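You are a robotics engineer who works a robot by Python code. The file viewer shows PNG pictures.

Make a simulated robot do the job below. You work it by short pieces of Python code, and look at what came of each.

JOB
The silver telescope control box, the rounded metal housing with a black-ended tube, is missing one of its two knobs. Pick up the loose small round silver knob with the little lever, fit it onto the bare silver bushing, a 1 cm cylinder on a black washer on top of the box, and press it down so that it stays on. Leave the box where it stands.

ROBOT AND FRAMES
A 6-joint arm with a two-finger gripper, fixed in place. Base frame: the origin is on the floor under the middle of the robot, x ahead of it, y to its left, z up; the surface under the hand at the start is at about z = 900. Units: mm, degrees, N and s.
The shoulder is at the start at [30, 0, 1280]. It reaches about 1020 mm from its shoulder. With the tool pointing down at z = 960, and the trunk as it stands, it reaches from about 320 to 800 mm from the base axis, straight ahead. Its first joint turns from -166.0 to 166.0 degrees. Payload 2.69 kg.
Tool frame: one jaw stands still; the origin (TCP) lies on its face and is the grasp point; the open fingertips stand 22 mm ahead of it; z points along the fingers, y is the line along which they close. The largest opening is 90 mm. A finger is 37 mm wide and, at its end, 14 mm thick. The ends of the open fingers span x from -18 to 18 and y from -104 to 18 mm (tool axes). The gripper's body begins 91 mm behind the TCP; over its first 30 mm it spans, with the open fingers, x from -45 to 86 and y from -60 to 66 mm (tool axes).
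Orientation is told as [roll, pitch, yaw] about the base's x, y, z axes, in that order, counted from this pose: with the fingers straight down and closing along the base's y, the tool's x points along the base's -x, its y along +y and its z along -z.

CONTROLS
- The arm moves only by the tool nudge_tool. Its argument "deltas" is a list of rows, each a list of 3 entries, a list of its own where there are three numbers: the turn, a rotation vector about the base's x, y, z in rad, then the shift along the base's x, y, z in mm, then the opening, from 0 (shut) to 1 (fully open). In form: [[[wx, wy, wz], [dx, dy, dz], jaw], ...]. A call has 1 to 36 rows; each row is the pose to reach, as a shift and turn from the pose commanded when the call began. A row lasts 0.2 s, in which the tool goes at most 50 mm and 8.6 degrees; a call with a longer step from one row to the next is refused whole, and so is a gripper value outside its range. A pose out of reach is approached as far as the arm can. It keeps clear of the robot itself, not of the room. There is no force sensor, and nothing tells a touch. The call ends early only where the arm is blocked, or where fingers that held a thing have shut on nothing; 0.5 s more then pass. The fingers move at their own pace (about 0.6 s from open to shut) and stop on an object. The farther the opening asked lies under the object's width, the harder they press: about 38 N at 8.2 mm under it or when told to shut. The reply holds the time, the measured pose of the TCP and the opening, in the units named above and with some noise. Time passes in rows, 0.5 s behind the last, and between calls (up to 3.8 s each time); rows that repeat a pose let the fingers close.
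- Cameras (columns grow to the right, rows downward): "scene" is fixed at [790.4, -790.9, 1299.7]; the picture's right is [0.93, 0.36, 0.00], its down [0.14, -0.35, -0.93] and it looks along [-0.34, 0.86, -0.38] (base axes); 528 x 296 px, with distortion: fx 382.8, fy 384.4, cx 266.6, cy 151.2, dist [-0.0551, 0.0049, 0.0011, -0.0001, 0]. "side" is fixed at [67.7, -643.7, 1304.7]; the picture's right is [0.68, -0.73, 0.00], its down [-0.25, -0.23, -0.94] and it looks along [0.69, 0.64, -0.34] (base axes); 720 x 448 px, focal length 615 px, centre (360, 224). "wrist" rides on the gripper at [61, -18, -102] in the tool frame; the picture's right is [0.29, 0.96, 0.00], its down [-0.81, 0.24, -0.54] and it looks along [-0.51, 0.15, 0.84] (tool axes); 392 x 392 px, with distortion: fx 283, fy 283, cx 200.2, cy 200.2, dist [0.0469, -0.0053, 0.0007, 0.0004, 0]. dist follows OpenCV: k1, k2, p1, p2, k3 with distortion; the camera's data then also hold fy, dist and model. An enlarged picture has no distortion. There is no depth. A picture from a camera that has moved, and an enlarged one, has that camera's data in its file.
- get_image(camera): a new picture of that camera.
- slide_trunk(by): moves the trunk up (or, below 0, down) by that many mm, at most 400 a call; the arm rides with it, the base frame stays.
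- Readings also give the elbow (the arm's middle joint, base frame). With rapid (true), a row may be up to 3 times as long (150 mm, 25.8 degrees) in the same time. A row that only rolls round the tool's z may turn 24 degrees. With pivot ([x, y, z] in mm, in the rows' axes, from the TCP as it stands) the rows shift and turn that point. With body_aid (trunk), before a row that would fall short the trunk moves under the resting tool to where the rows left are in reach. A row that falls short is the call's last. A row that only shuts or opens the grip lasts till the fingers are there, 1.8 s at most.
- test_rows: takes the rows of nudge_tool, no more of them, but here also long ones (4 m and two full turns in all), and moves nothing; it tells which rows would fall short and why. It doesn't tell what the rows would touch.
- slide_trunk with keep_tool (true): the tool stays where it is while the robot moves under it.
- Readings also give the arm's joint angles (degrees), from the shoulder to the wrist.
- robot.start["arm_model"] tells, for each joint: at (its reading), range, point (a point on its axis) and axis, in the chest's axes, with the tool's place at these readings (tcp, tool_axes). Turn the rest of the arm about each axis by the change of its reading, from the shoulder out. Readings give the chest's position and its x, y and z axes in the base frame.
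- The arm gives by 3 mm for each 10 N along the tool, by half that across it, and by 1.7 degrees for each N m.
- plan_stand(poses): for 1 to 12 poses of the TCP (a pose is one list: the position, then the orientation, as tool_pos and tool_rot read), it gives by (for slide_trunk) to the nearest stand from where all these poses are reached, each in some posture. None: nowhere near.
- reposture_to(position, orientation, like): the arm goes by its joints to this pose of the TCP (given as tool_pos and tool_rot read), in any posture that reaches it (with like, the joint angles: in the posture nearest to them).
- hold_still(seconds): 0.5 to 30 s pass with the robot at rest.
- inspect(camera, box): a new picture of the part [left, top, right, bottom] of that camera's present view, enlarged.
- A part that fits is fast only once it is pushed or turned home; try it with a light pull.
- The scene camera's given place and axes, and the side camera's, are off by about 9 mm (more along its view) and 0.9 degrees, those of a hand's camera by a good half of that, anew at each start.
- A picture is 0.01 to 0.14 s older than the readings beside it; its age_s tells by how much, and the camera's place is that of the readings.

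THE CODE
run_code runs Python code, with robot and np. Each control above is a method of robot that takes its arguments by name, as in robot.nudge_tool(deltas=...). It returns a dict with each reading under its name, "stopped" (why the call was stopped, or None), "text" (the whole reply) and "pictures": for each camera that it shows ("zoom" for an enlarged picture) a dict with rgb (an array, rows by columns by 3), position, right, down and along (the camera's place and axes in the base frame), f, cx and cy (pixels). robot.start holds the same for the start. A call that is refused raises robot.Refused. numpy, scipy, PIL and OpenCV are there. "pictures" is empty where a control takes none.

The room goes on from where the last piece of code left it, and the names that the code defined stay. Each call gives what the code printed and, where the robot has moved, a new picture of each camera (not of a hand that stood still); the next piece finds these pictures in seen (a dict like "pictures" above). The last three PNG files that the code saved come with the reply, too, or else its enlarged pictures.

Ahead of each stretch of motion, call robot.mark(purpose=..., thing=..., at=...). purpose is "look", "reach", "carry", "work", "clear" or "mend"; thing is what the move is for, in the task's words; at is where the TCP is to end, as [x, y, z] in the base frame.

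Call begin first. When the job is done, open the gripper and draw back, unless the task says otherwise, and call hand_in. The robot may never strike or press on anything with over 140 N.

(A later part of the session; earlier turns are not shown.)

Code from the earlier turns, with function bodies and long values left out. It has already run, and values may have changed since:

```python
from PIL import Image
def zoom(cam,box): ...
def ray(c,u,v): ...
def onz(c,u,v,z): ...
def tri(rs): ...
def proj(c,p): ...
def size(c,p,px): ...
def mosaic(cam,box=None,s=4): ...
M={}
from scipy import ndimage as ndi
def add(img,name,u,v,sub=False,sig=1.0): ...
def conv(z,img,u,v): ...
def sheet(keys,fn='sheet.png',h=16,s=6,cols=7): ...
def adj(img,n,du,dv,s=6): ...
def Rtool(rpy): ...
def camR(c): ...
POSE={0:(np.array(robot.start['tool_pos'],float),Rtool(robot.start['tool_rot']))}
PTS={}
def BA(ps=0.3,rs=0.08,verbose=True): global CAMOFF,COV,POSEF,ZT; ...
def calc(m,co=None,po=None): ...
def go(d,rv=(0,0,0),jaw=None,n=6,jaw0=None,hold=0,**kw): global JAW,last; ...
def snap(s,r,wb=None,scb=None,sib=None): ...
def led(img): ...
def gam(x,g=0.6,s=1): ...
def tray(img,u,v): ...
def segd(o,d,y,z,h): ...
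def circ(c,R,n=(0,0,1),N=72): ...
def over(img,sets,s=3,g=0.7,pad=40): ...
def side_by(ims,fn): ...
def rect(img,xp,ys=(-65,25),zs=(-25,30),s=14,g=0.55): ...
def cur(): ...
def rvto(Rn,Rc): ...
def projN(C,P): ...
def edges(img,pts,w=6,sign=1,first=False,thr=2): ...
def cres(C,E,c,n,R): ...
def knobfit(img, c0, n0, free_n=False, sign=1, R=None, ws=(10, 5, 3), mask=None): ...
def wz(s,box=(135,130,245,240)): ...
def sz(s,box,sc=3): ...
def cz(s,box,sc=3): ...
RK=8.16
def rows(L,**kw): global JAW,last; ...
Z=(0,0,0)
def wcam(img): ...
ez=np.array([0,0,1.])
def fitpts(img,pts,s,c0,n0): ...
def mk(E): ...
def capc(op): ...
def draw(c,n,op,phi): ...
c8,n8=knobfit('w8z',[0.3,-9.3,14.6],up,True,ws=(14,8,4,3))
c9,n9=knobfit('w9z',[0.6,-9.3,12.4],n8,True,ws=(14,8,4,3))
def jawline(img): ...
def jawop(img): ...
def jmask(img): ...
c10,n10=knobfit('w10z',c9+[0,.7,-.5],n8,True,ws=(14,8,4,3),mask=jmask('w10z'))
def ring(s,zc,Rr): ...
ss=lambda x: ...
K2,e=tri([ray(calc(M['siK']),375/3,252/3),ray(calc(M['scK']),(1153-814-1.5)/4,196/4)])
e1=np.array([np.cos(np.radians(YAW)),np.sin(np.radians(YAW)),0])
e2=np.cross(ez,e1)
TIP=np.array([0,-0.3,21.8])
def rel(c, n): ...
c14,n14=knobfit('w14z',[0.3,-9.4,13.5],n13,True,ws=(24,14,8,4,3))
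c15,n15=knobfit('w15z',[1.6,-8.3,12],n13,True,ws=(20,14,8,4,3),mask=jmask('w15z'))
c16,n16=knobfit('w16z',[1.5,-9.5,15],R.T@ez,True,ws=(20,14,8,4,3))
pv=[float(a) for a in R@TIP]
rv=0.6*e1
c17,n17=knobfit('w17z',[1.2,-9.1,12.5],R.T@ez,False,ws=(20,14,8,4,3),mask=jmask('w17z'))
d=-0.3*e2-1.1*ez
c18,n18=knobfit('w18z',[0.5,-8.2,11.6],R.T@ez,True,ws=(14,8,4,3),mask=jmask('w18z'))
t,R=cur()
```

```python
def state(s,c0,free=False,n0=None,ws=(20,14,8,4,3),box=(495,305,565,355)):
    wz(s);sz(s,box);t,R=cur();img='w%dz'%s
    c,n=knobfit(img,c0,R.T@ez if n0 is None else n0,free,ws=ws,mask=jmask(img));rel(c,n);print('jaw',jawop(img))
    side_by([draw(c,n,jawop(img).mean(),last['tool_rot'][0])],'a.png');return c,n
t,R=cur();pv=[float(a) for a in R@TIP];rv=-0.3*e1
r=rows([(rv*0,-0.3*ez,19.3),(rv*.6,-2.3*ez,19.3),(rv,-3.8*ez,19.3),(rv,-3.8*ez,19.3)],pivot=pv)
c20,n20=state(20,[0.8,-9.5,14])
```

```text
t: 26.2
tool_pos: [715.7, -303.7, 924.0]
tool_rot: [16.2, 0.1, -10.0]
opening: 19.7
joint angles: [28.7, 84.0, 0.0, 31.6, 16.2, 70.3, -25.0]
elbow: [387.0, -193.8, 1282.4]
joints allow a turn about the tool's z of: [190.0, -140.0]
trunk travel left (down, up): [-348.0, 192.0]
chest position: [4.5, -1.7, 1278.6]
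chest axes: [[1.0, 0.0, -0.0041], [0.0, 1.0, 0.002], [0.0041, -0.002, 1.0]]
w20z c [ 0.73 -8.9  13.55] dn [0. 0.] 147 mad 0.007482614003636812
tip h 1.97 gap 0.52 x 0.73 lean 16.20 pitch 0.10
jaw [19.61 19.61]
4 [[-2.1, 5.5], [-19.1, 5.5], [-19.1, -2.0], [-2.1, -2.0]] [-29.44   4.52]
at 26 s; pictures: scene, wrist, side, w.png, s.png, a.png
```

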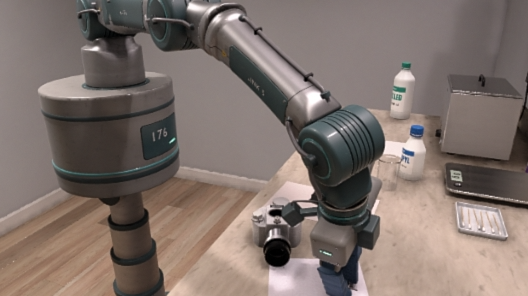

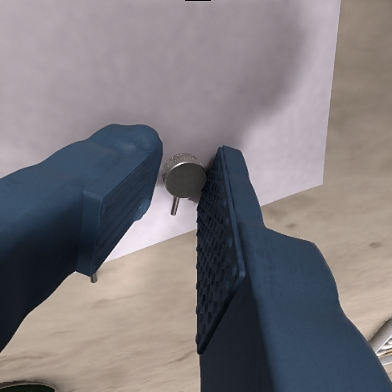

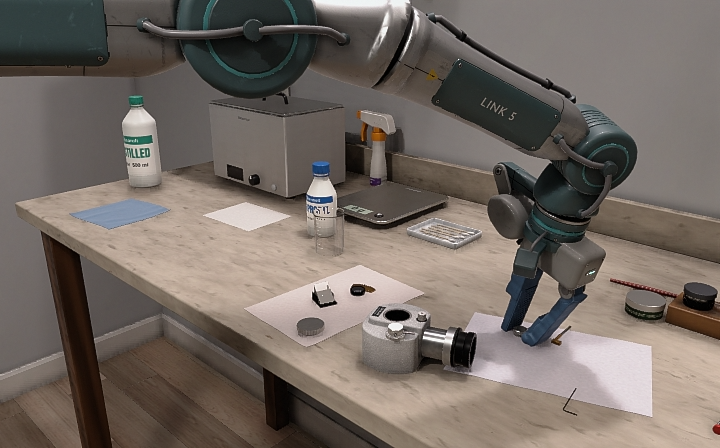

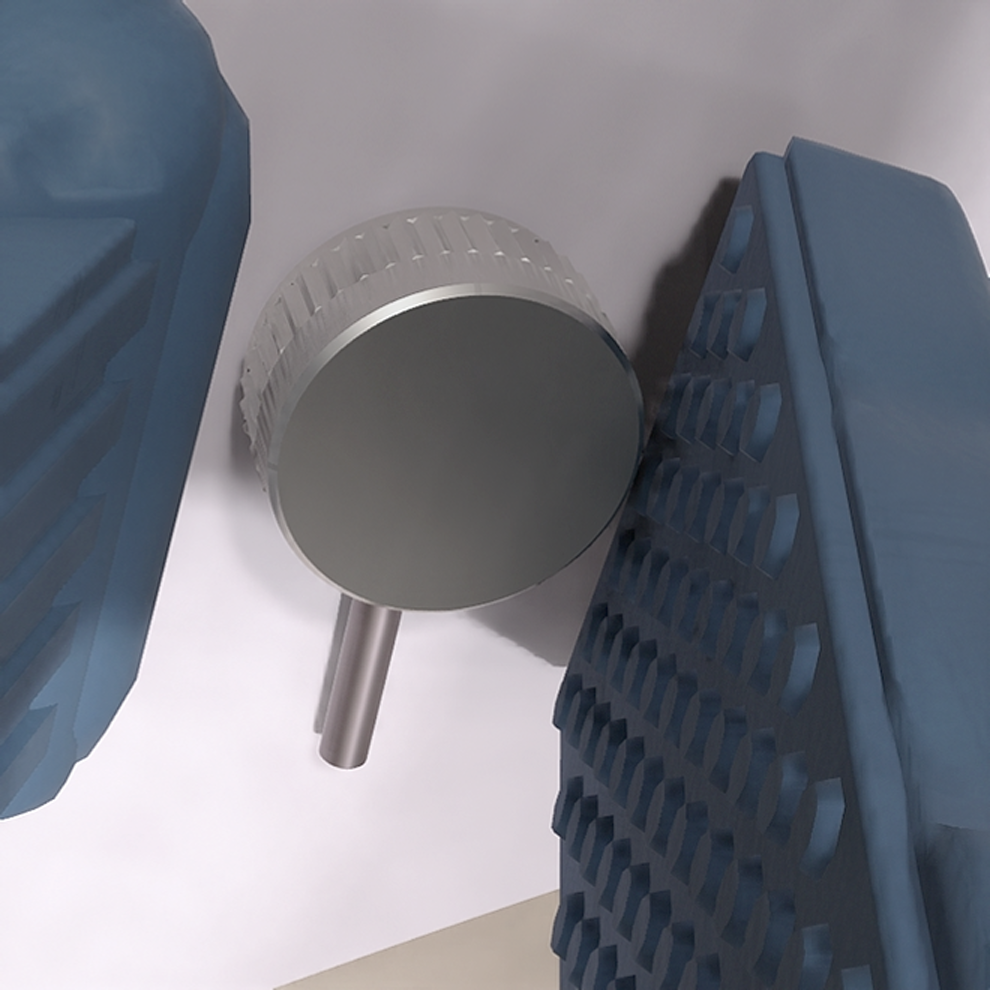

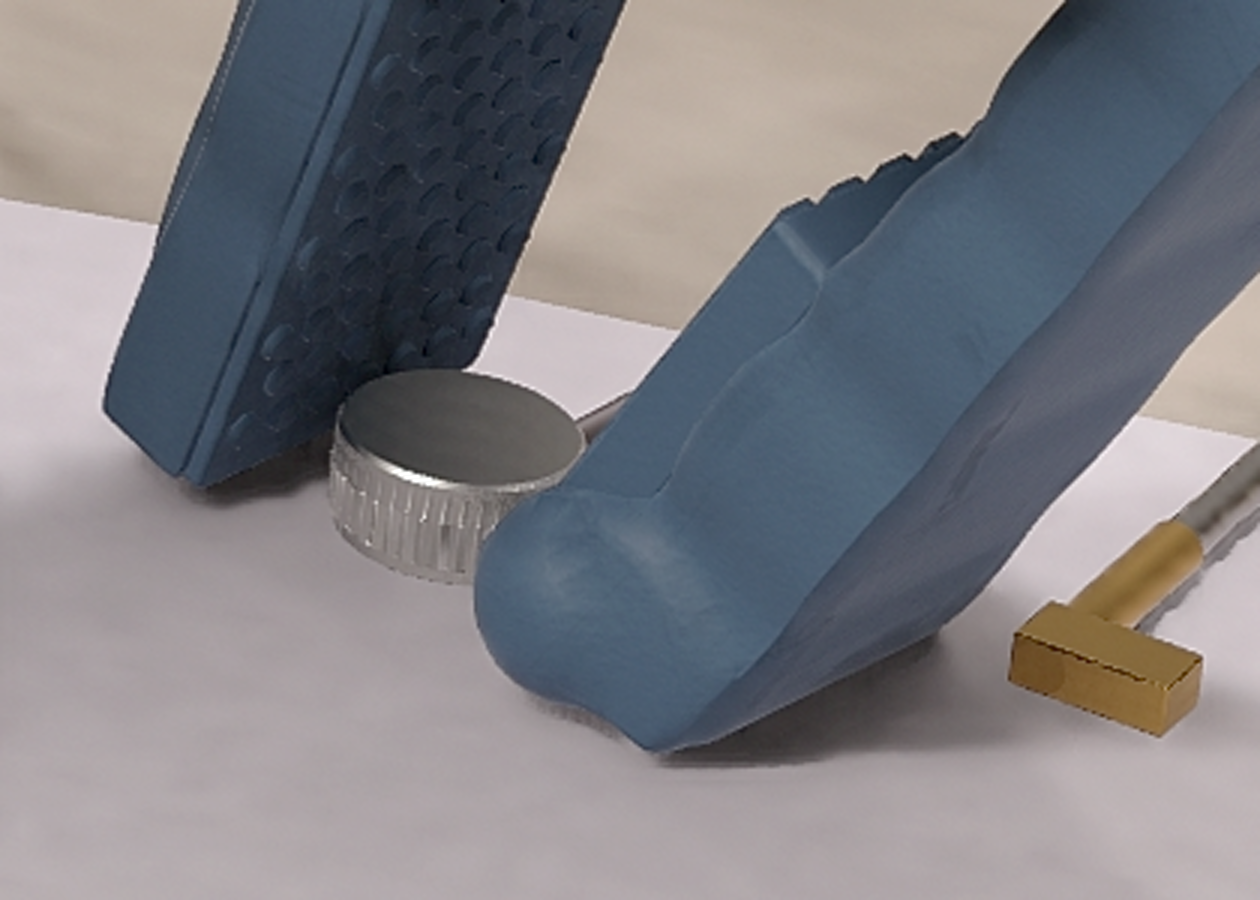

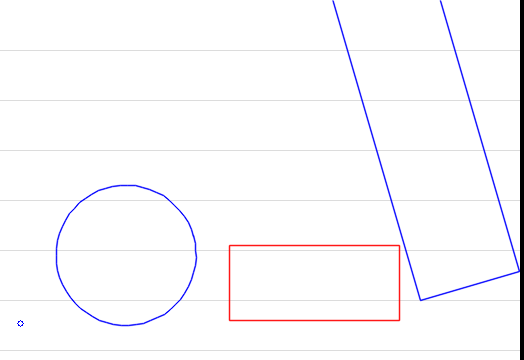

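```python
r=rows([(Z,0.4*e2-1.2*ez,16.1),(Z,0.5*e2-2.1*ez,16.1),(Z,0.5*e2-2.1*ez,16.1)])
c21,n21=state(21,[0.7,-8.6,11.8],free=True,ws=(12,8,4,3))
```

```text
t: 27.0
tool_pos: [714.2, -302.4, 923.2]
tool_rot: [16.2, 0.1, -10.0]
opening: 15.6
joint angles: [28.6, 84.2, 0.0, 31.3, 16.2, 70.3, -24.9]
elbow: [385.7, -195.6, 1280.3]
joints allow a turn about the tool's z of: [190.0, -140.0]
trunk travel left (down, up): [-348.0, 192.0]
chest position: [4.3, -1.6, 1278.7]
chest axes: [[1.0, 0.0, -0.0039], [0.0, 1.0, 0.0019], [0.0039, -0.0019, 1.0]]
w21z c [ 1.36 -8.79 11.64] dn [-3.94  0.17] 110 mad 0.010695533623277242
tip h -0.62 gap 0.25 x 1.36 lean 12.26 pitch -0.07
jaw [15.46 15.53]
4 [[-2.5, 8.0], [-19.5, 6.8], [-19.0, -0.7], [-2.0, 0.5]] [-25.78   6.66]
at 27 s; pictures: scene, wrist, side, w.png, s.png, a.png
```

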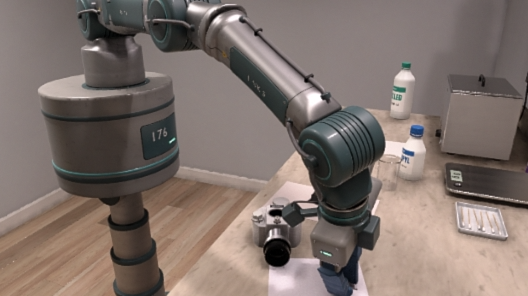

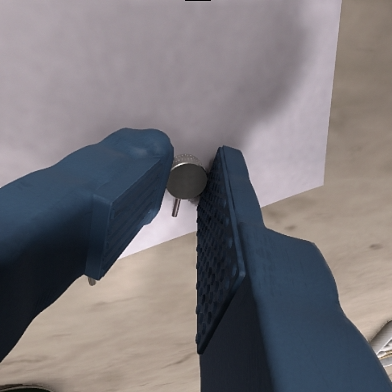

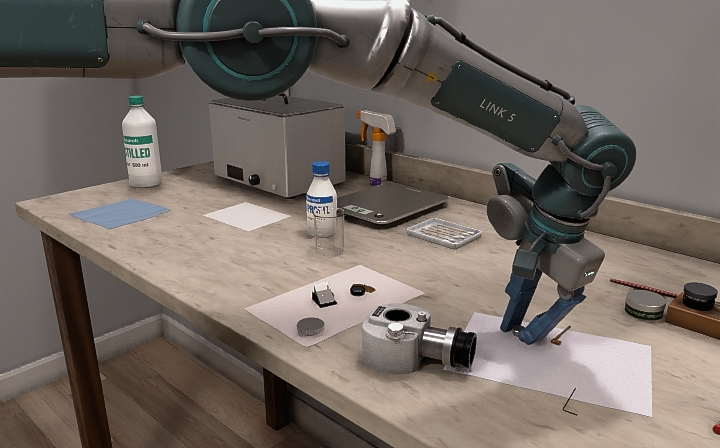

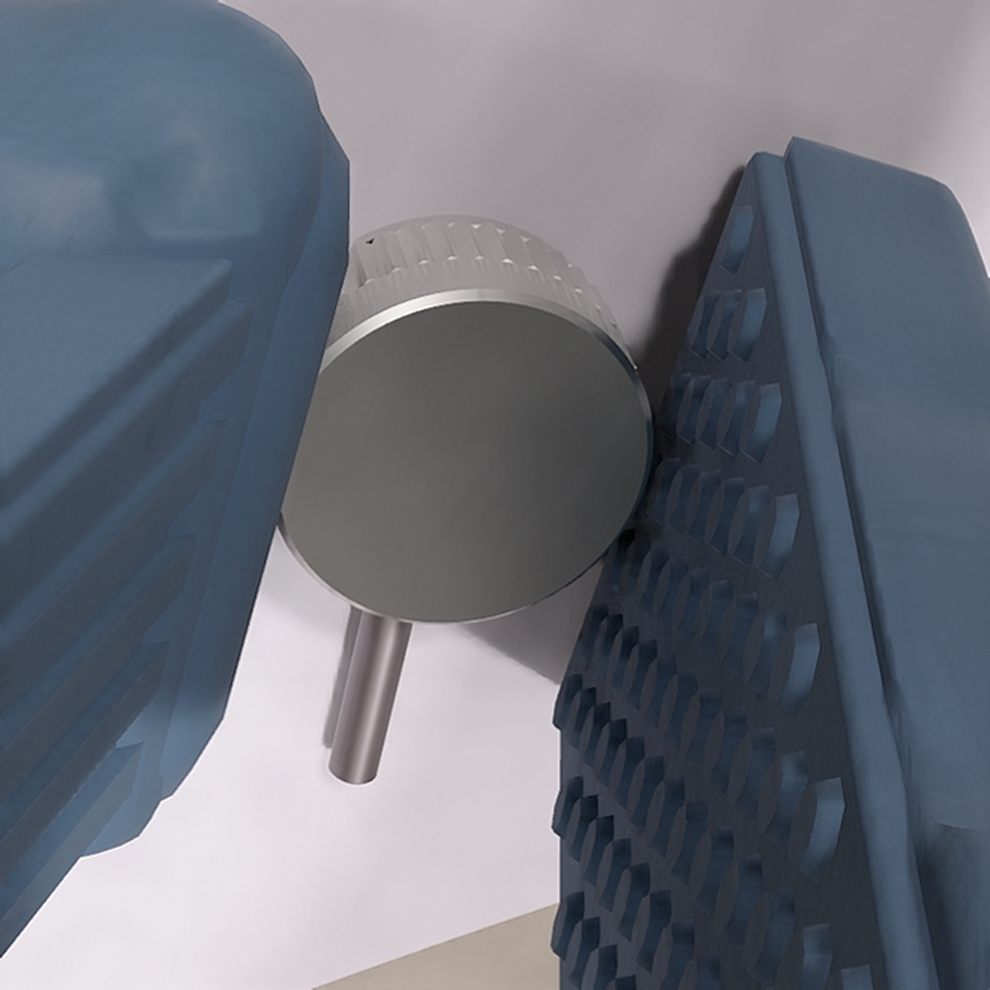

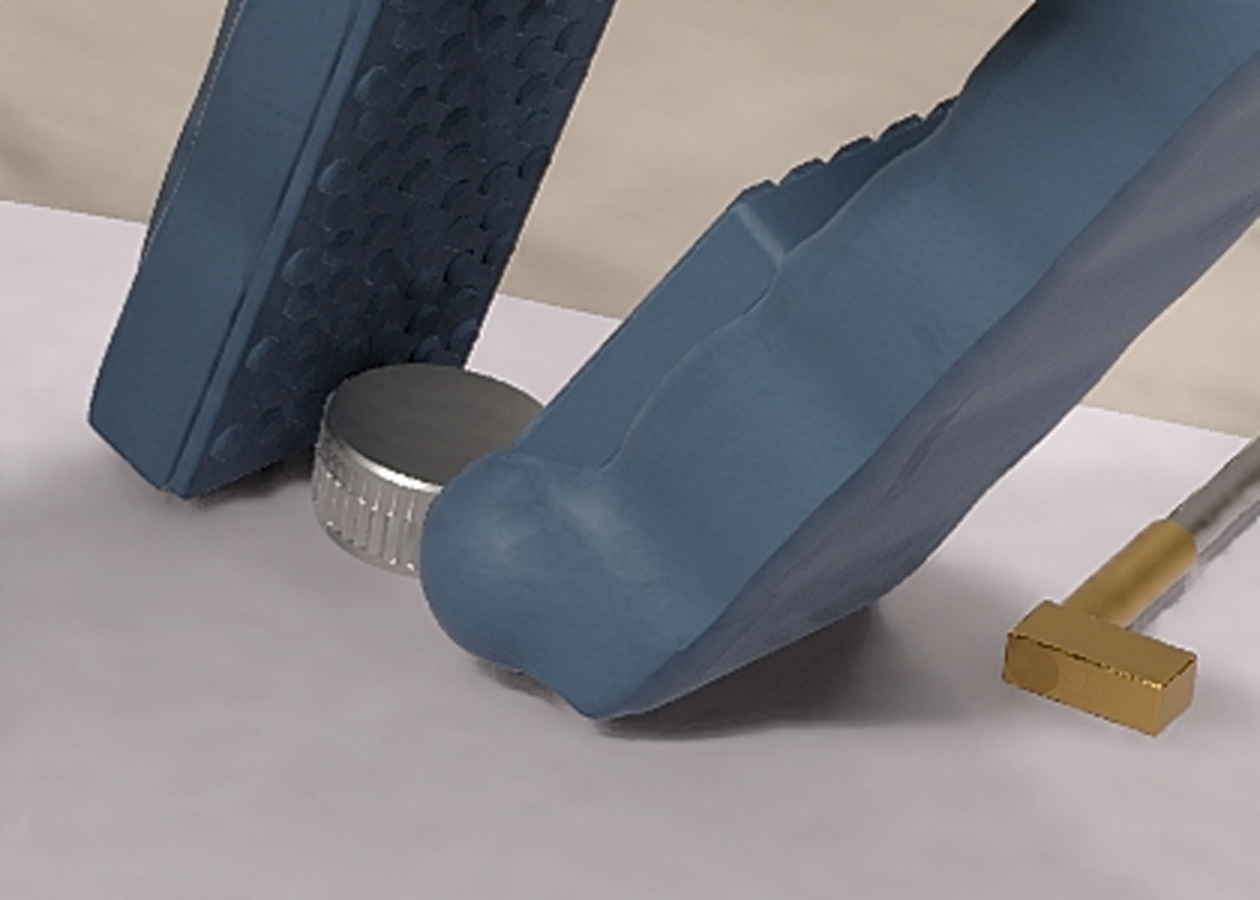

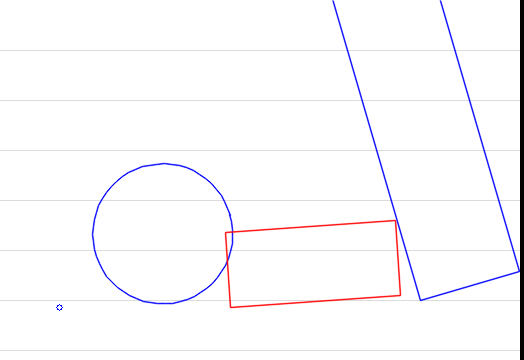

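```python
def sidefit(s,c,n,show=None):
    img='si%dz'%s;C=calc(M[img]);t,R=POSE[s];nw=R@n;ex=-R[:,0];ey=np.cross(ez,ex);p=t+R@c
    a=M[img]['rgb'].astype(float);blue=ndi.binary_dilation((ndi.gaussian_filter(a[...,2]-a[...,0],1)>22),iterations=3)
    if s>=13: p=p+ex*((K2-p)@ex)
    else: p=p+ex*((PTS['knob']-p)@ex)
    x=np.zeros(2)
    g=ndi.gaussian_filter(a.mean(2),0.7);gy,gx=np.gradient(g)
    def score(x):
        q=p+x[0]*ey+x[1]*ez;P=projN(C,circ(q,RK,nw,N=120));T=np.roll(P,-1,0)-np.roll(P,1,0);N=np.stack([T[:,1],-T[:,0]],1);N/=np.linalg.norm(N,axis=1)[:,None];N*=np.sign((N*(P-P.mean(0))).sum(1))[:,None]
        G=ndi.map_coordinates(gx,P.T[::-1],order=1)*N[:,0]+ndi.map_coordinates(gy,P.T[::-1],order=1)*N[:,1]
        near=N[:,1]>0.1;G=np.where(near,np.clip(G,0,None),np.abs(G));ok=~blue[P[:,1].astype(int),P[:,0].astype(int)]|~near
        return (np.sqrt(G)*ok).sum()
    best=max(((score((u,v)),u,v) for u in np.arange(-2,2.01,.1) for v in np.arange(-2,2.01,.1)))
    q=p+best[1]*ey+best[2]*ez;ref=K2 if s>=13 else PTS['knob'];tip=q+R@(TIP-c)
    print(s,'knob e2 %.2f z %.2f | tip e2 %.2f h %.2f | tilt %.1f'%((q-ref)@ey,q[2]-ref[2],(tip-ref)@ey,tip[2]-ref[2]+7.5,-np.degrees(nw@ey)))
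    return over(img,[circ(q,RK,nw),circ(q-7.5*nw,8.5,nw),[q+R@(PTS['t_tipn']-c)]],3,pad=8)
ims=[sidefit(s,c,n) for s,c,n in ((8,c8,n8),(9,c9,n9),(10,c10,n10),(14,c14,n14),(15,c15,n15),(16,c16,n16),(17,c17,n17),(18,c18,n18),(20,c20,n20),(21,c21,n21))]
side_by(ims[:4],'a.png');side_by(ims[4:7],'b.png');side_by(ims[7:],'c.png')
```

```text
8 knob e2 4.70 z -0.38 | tip e2 15.44 h 2.69 | tilt 0.0
9 knob e2 4.74 z -0.38 | tip e2 15.81 h 0.70 | tilt -0.0
10 knob e2 5.74 z -0.18 | tip e2 16.18 h -0.20 | tilt -1.6
14 knob e2 0.04 z 0.04 | tip e2 11.18 h 1.20 | tilt 0.5
15 knob e2 0.38 z 0.41 | tip e2 11.13 h 0.20 | tilt 7.7
16 knob e2 0.95 z 0.01 | tip e2 11.19 h 2.81 | tilt 0.3
17 knob e2 1.39 z -0.15 | tip e2 12.72 h 0.69 | tilt -0.0
18 knob e2 -0.06 z 0.59 | tip e2 11.44 h 0.21 | tilt 9.4
20 knob e2 0.54 z 0.21 | tip e2 11.10 h 2.18 | tilt -0.0
21 knob e2 1.63 z -0.23 | tip e2 12.62 h -0.12 | tilt 3.9
at 27 s; pictures: a.png, b.png, c.png
```

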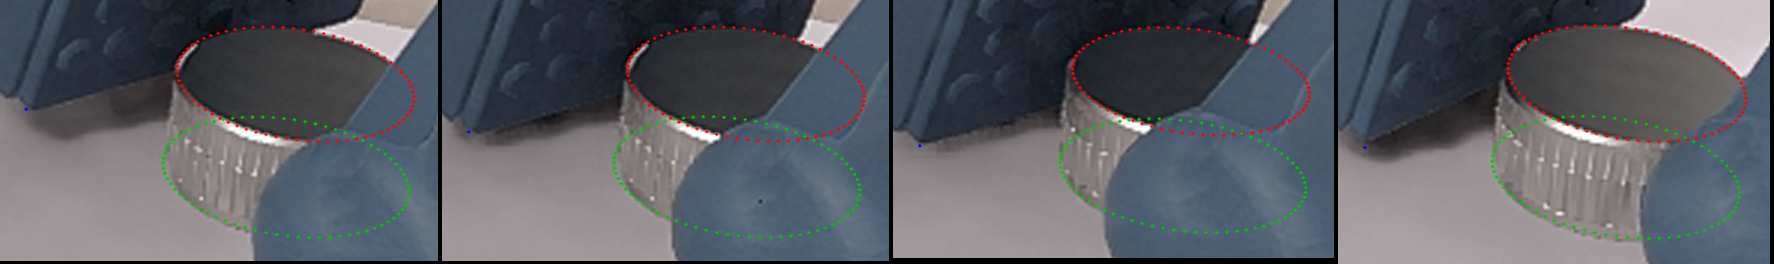

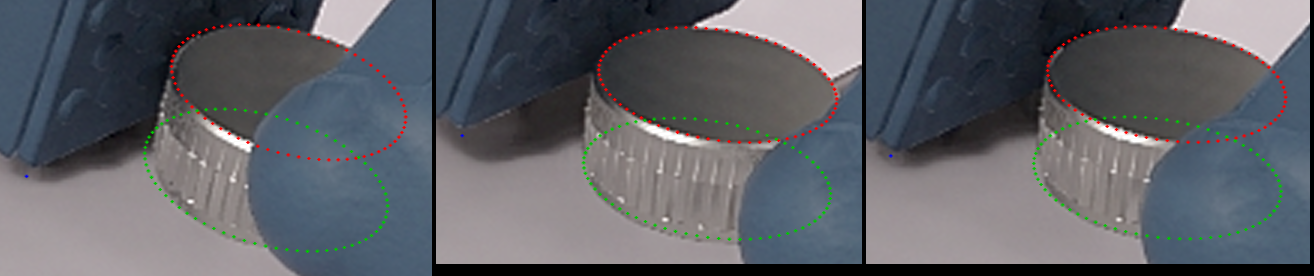

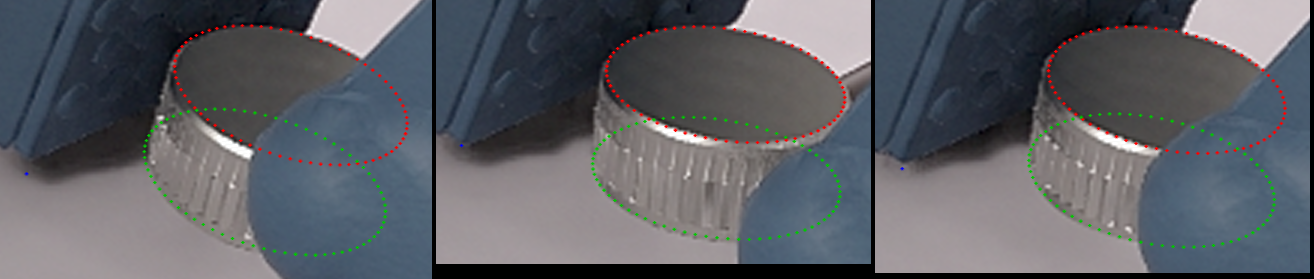

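```python
r=rows([(Z,2.6*ez,16.1),(Z,3.2*ez,16.1),(Z,3.2*ez,20.2),(Z,3.2*ez,17.1),(Z,1.6*ez,17.1),(Z,0.9*ez,17.1)])
c22,n22=state(22,[0.7,-9.1,12.8],ws=(20,12,8,4,3));Image.fromarray(sidefit(22,c22,n22)).save('a.png')
```

```text
t: 28.7
tool_pos: [713.8, -302.6, 923.7]
tool_rot: [15.8, 0.1, -10.0]
opening: 16.4
joint angles: [28.5, 83.7, 0.0, 32.3, 16.0, 69.7, -24.9]
elbow: [389.6, -194.3, 1286.2]
joints allow a turn about the tool's z of: [190.0, -140.0]
trunk travel left (down, up): [-348.0, 192.0]
chest position: [4.6, -1.7, 1278.6]
chest axes: [[1.0, 0.0, -0.0041], [0.0, 1.0, 0.002], [0.0041, -0.002, 1.0]]
w22z c [ 0.92 -9.14 12.59] dn [0. 0.] 131 mad 0.007860981072024487
tip h 1.04 gap 0.74 x 0.92 lean 15.80 pitch 0.10
jaw [16.5  16.57]
4 [[-2.5, 6.5], [-19.5, 6.5], [-19.5, -1.0], [-2.5, -1.0]] [-26.65   6.29]
22 knob e2 1.30 z -0.20 | tip e2 12.31 h 0.84 | tilt -0.0
at 29 s; pictures: scene, wrist, side, w.png, s.png, a.png
```

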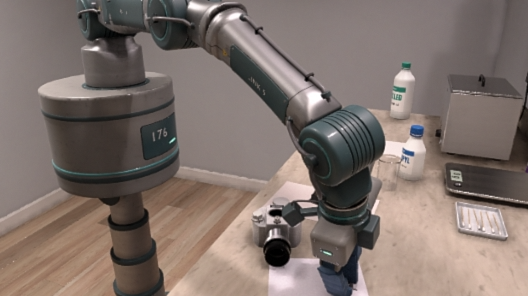

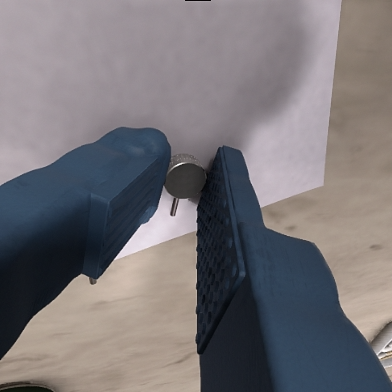

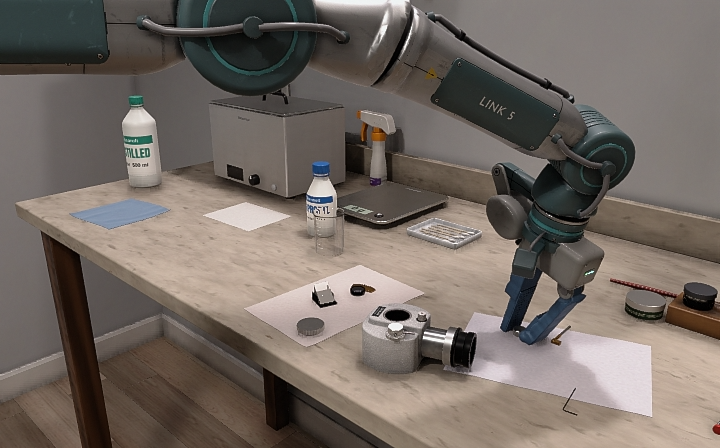

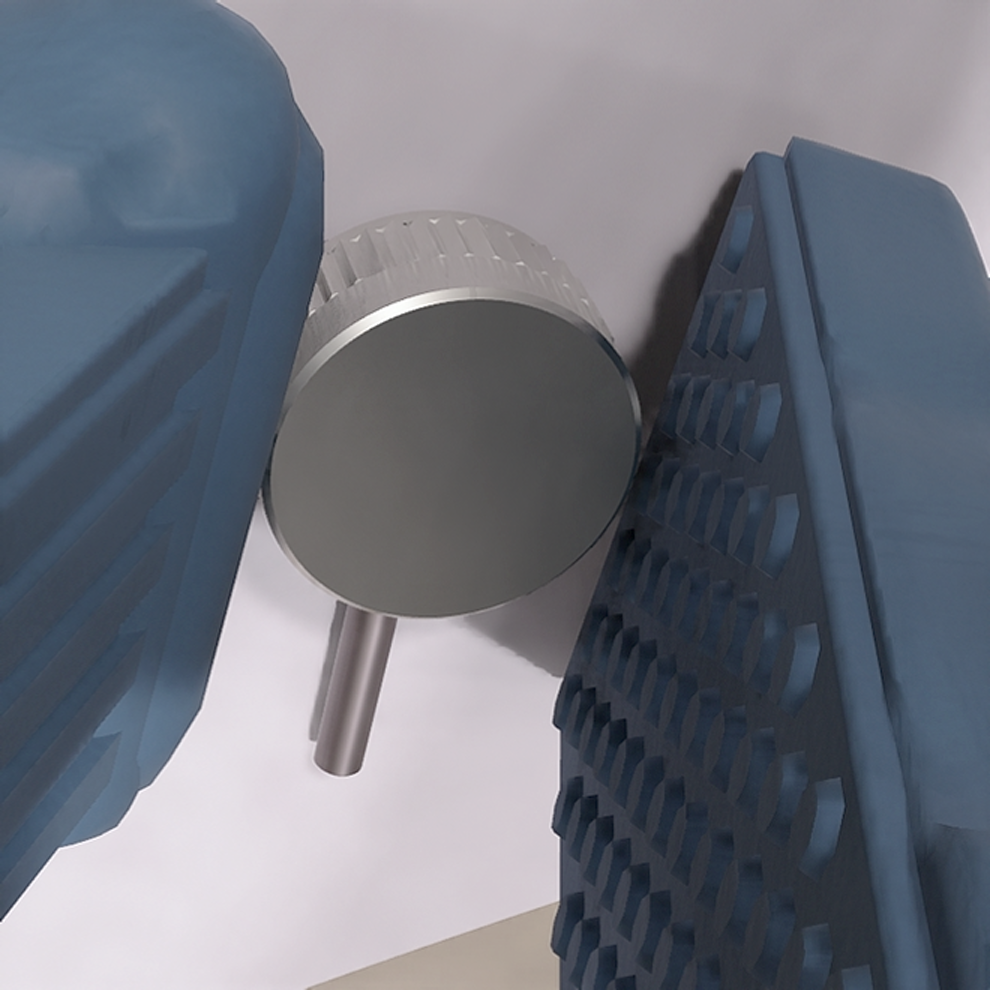

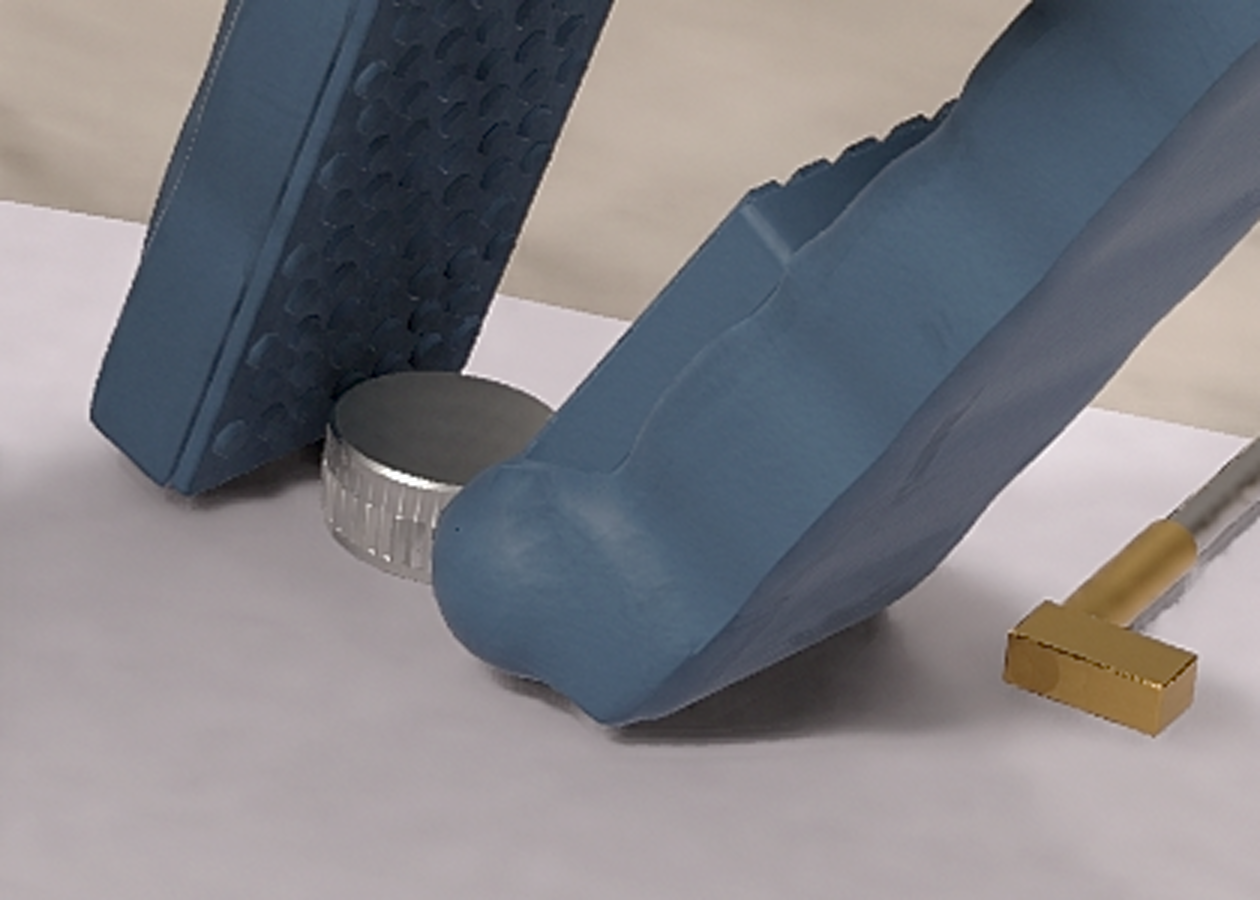

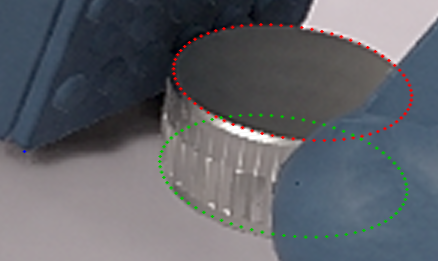

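```python
r=rows([(Z,0.15*e2-1.0*ez,17.1),(Z,0.25*e2-1.9*ez,17.1)])
c23,n23=state(23,[0.9,-9.0,11.7],free=False,ws=(12,8,4,3));Image.fromarray(sidefit(23,c23,n23)).save('a.png')
```

```text
t: 29.2
tool_pos: [714.9, -303.1, 922.4]
tool_rot: [15.8, 0.0, -10.0]
opening: 16.4
joint angles: [28.6, 83.8, 0.0, 32.1, 16.0, 69.7, -24.9]
elbow: [388.4, -195.8, 1283.4]
joints allow a turn about the tool's z of: [190.0, -140.0]
trunk travel left (down, up): [-348.0, 192.0]
chest position: [4.3, -1.6, 1278.7]
chest axes: [[1.0, 0.0, -0.0039], [0.0, 1.0, 0.0019], [0.0039, -0.0019, 1.0]]
w23z c [ 1.36 -8.69 11.65] dn [0. 0.] 122 mad 0.01258924301735842
tip h 0.01 gap 0.30 x 1.36 lean 15.80 pitch 0.00
jaw [16.5  16.57]
4 [[-2.3, 7.5], [-19.3, 7.5], [-19.3, -0.0], [-2.3, -0.0]] [-26.65   6.29]
23 knob e2 1.37 z -0.57 | tip e2 12.21 h -0.56 | tilt -0.0
at 29 s; pictures: scene, wrist, side, w.png, s.png, a.png
```

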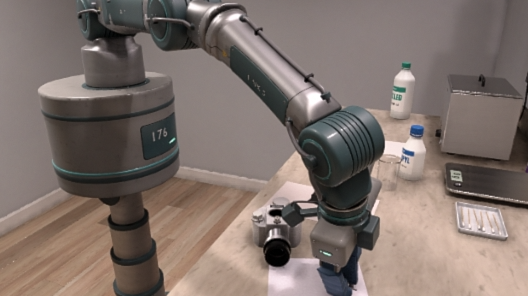

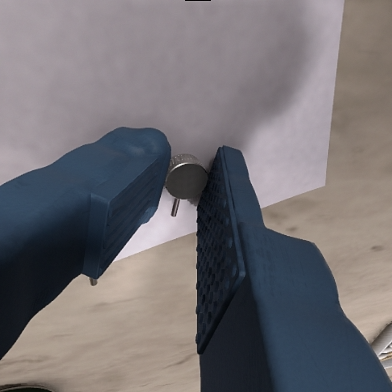

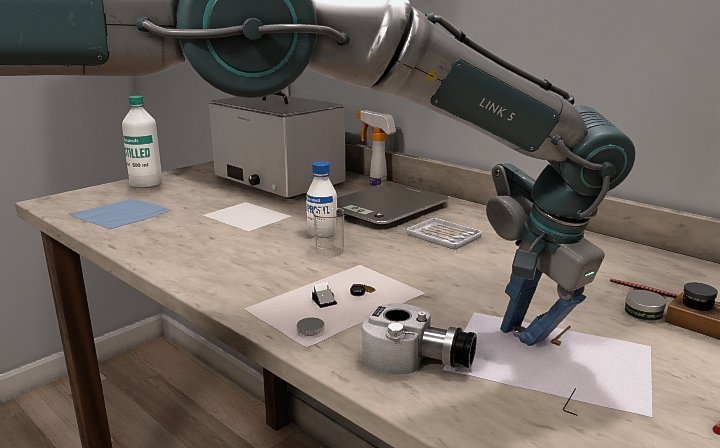

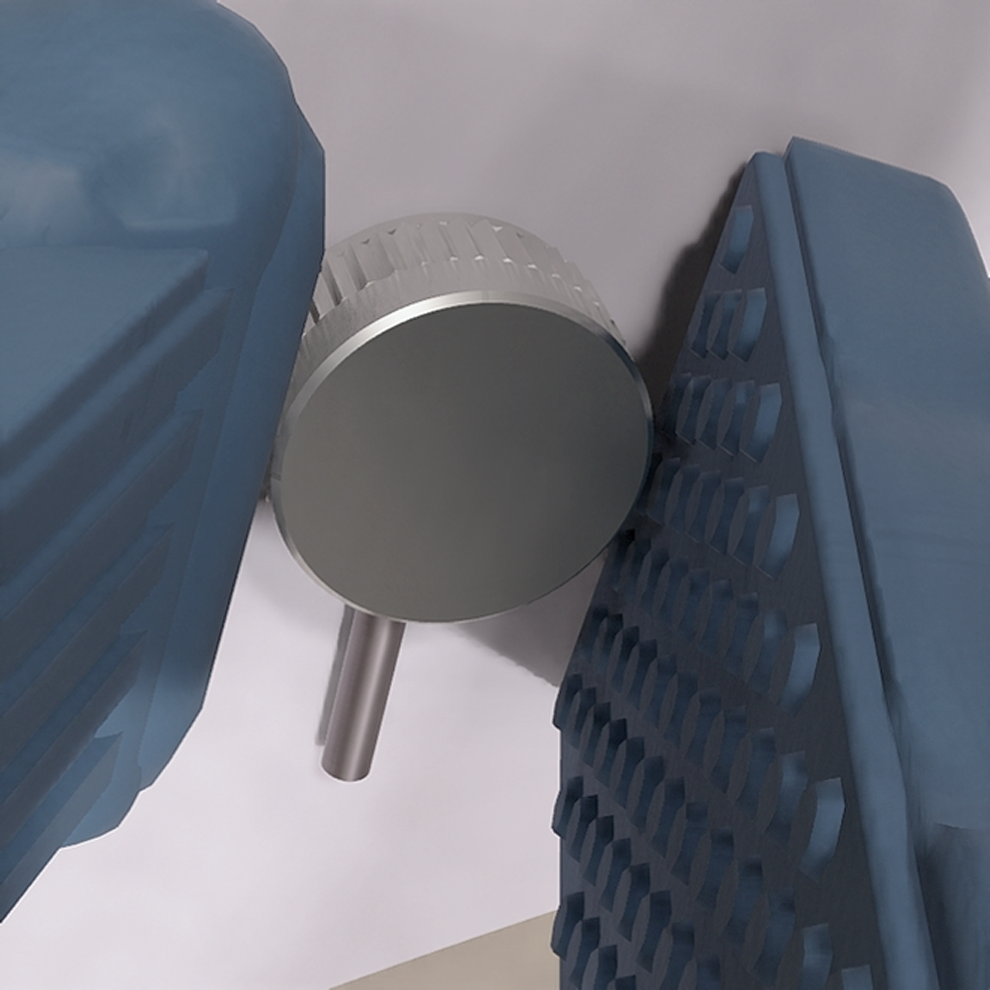

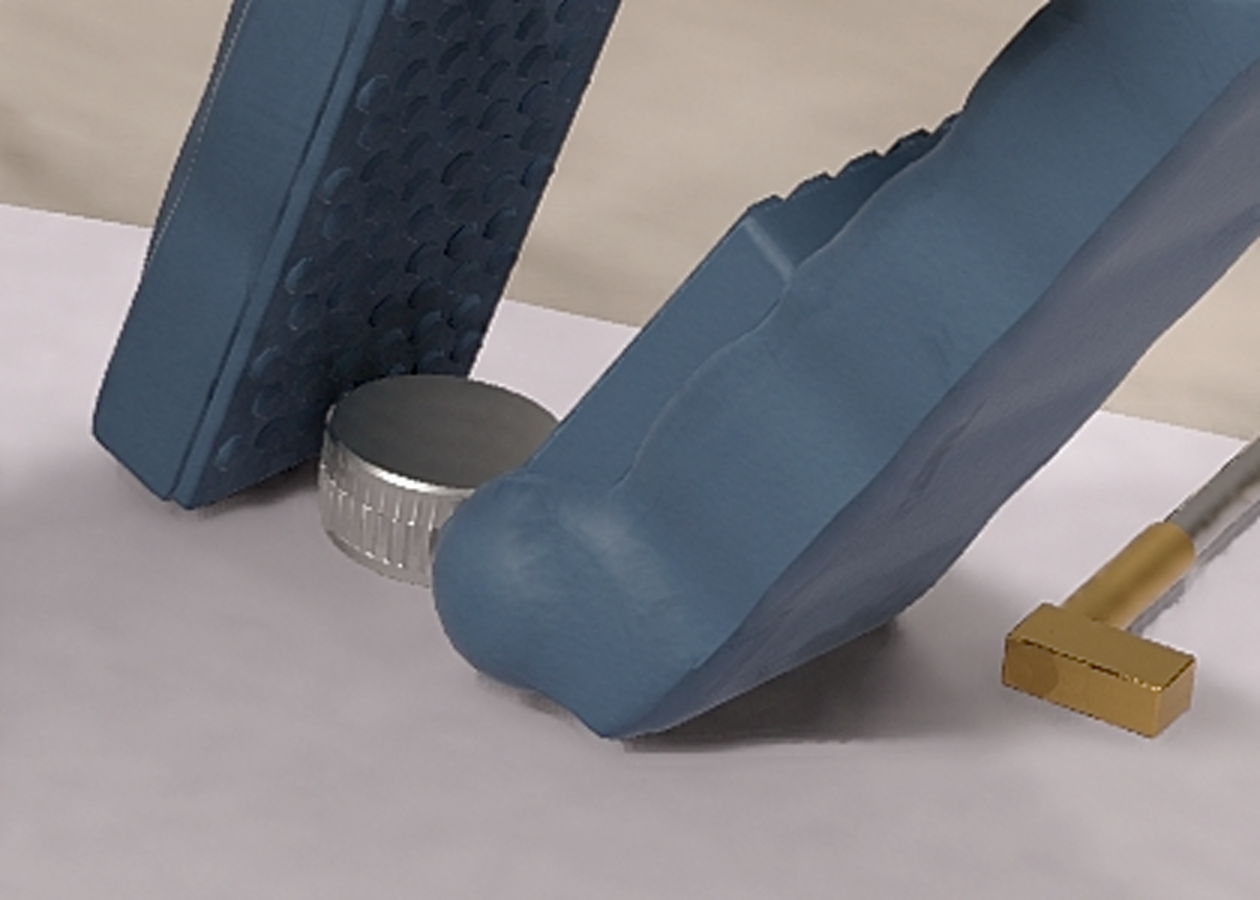

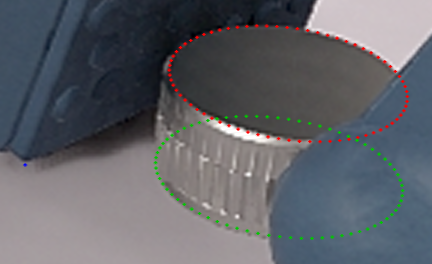

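```python
r=rows([(Z,Z,14.0),(Z,Z,14.0)])
c24,n24=state(24,[1.2,-8.3,11.6],free=True,ws=(12,8,4,3));Image.fromarray(sidefit(24,c24,n24)).save('a.png')
```

```text
t: 29.8
tool_pos: [715.0, -302.8, 922.3]
tool_rot: [15.9, 0.1, -10.0]
opening: 14.5
joint angles: [28.5, 84.0, 0.0, 31.8, 16.0, 69.9, -24.8]
elbow: [390.1, -196.3, 1280.9]
joints allow a turn about the tool's z of: [190.0, -140.0]
trunk travel left (down, up): [-348.0, 192.0]
chest position: [4.4, -2.1, 1279.0]
chest axes: [[1.0, -0.0001, -0.0036], [0.0001, 1.0, 0.0019], [0.0036, -0.0019, 1.0]]
w24z c [ 1.6  -8.22 11.18] dn [2.17 0.56] 102 mad 0.010063079904877092
tip h -0.12 gap -0.07 x 1.60 lean 18.07 pitch -0.44
jaw [14.82 14.92]
4 [[-2.0, 7.7], [-19.0, 8.4], [-19.3, 0.9], [-2.3, 0.2]] [-25.19   7.13]
24 knob e2 2.34 z -0.41 | tip e2 12.86 h -0.95 | tilt -2.2
at 30 s; pictures: scene, wrist, side, w.png, s.png, a.png
```

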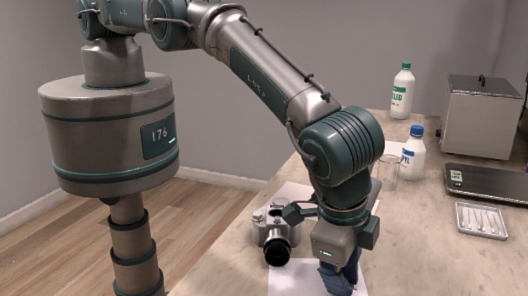

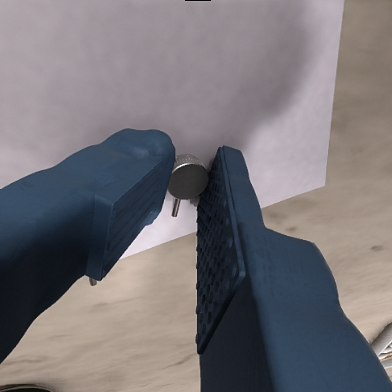

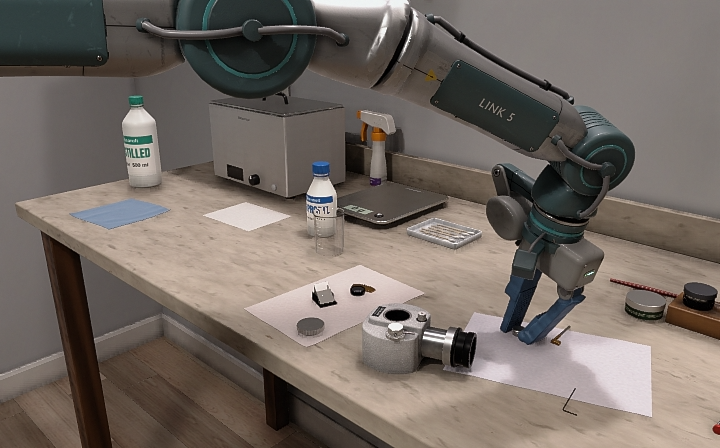

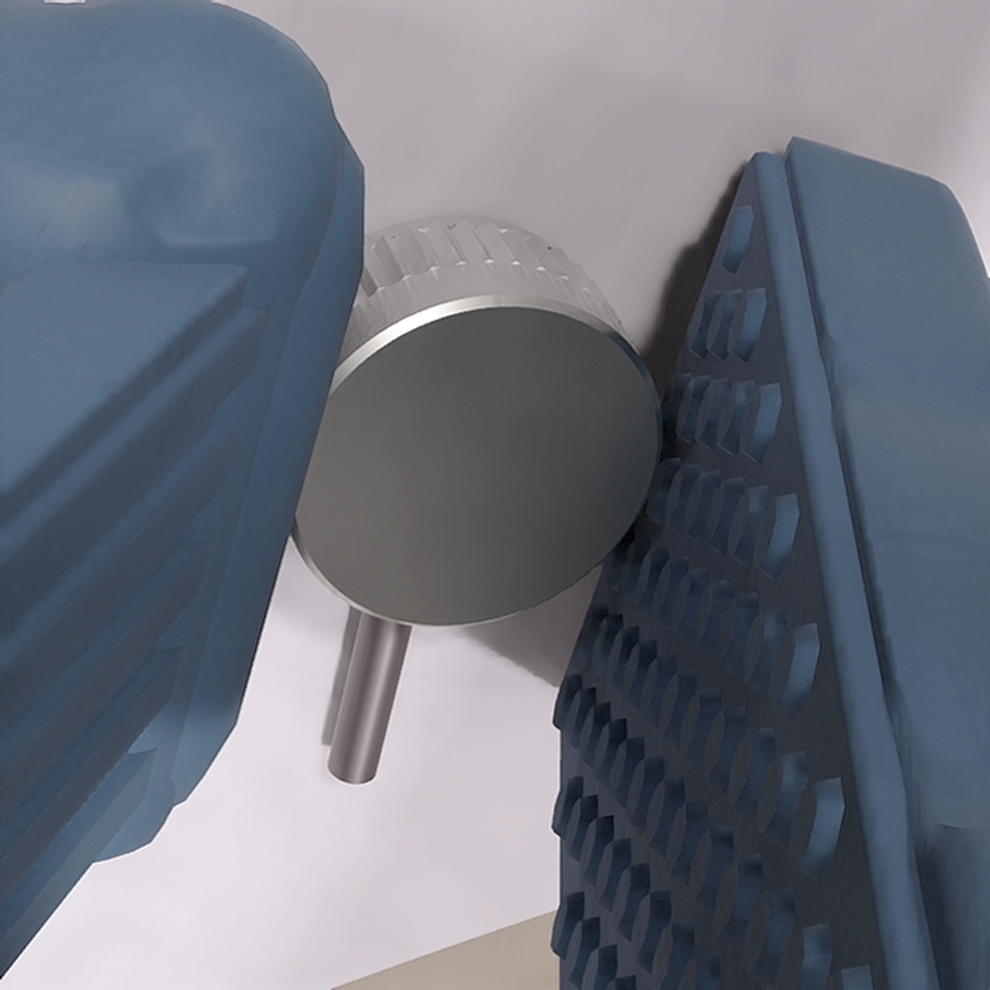

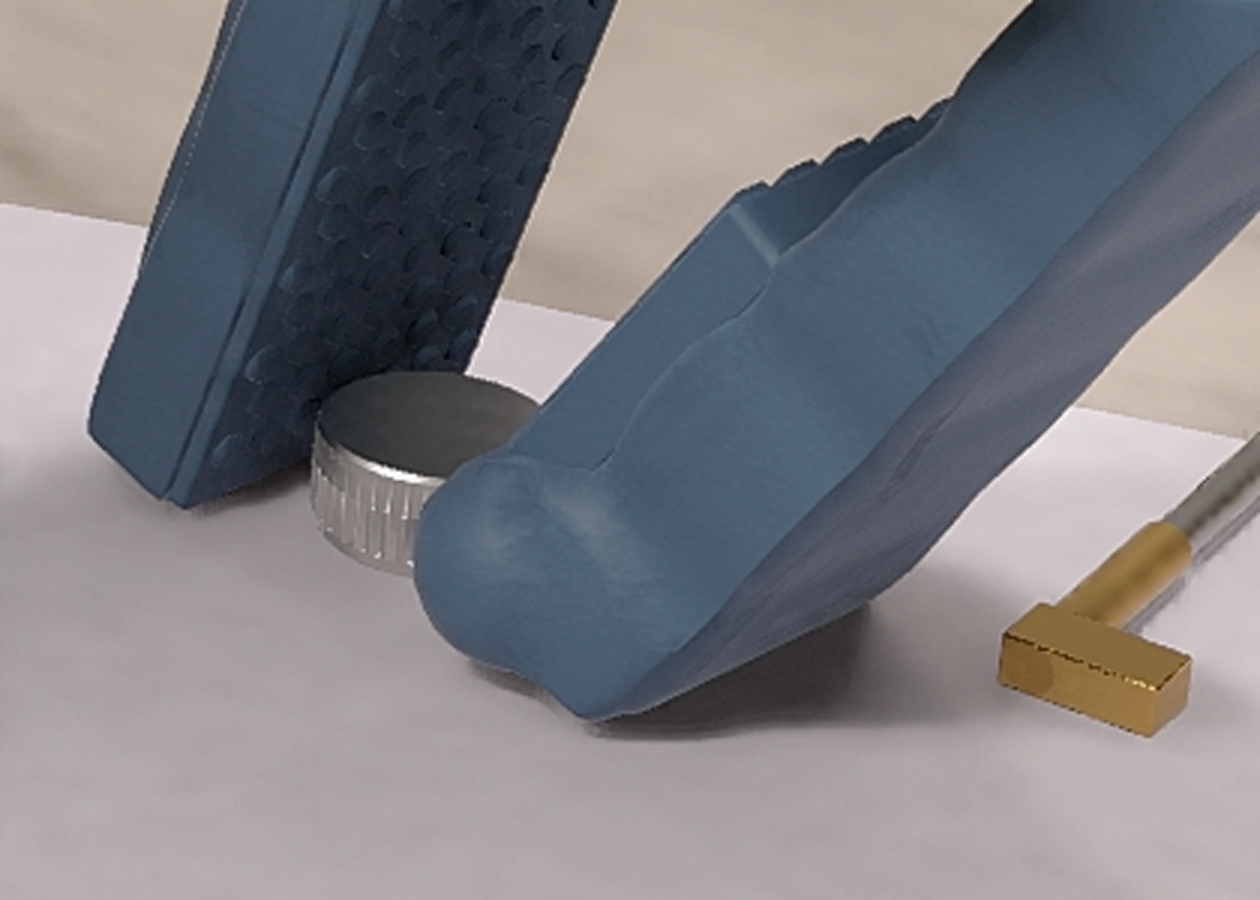

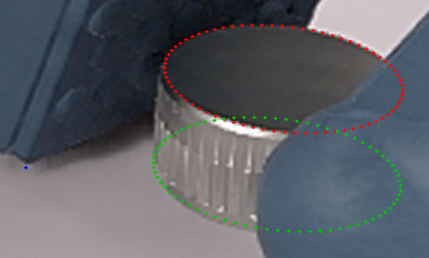

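```python
r=rows([(Z,Z,10.9),(Z,Z,10.9),(Z,Z,10.9)])
c25,n25=state(25,c24,free=True,n0=n24,ws=(12,8,4,3))
```

```text
t: 30.8
tool_pos: [715.1, -302.9, 922.3]
tool_rot: [15.9, 0.1, -10.0]
opening: 14.0
joint angles: [28.6, 84.2, 0.0, 31.4, 16.0, 70.2, -24.8]
elbow: [387.8, -194.3, 1283.1]
joints allow a turn about the tool's z of: [190.0, -140.0]
trunk travel left (down, up): [-348.0, 192.0]
chest position: [4.3, -2.0, 1279.0]
chest axes: [[1.0, -0.0001, -0.0035], [0.0001, 1.0, 0.0018], [0.0035, -0.0018, 1.0]]
w25z c [ 1.53 -7.78 11.41] dn [ 3.22 -0.21] 99 mad 0.006493131558071852
tip h 0.54 gap -0.33 x 1.53 lean 21.29 pitch -0.24
jaw [14.08 14.08]
4 [[-1.6, 7.1], [-18.5, 8.7], [-19.2, 1.3], [-2.3, -0.3]] [-24.49   7.57]
at 31 s; pictures: scene, wrist, side, w.png, s.png, a.png
```

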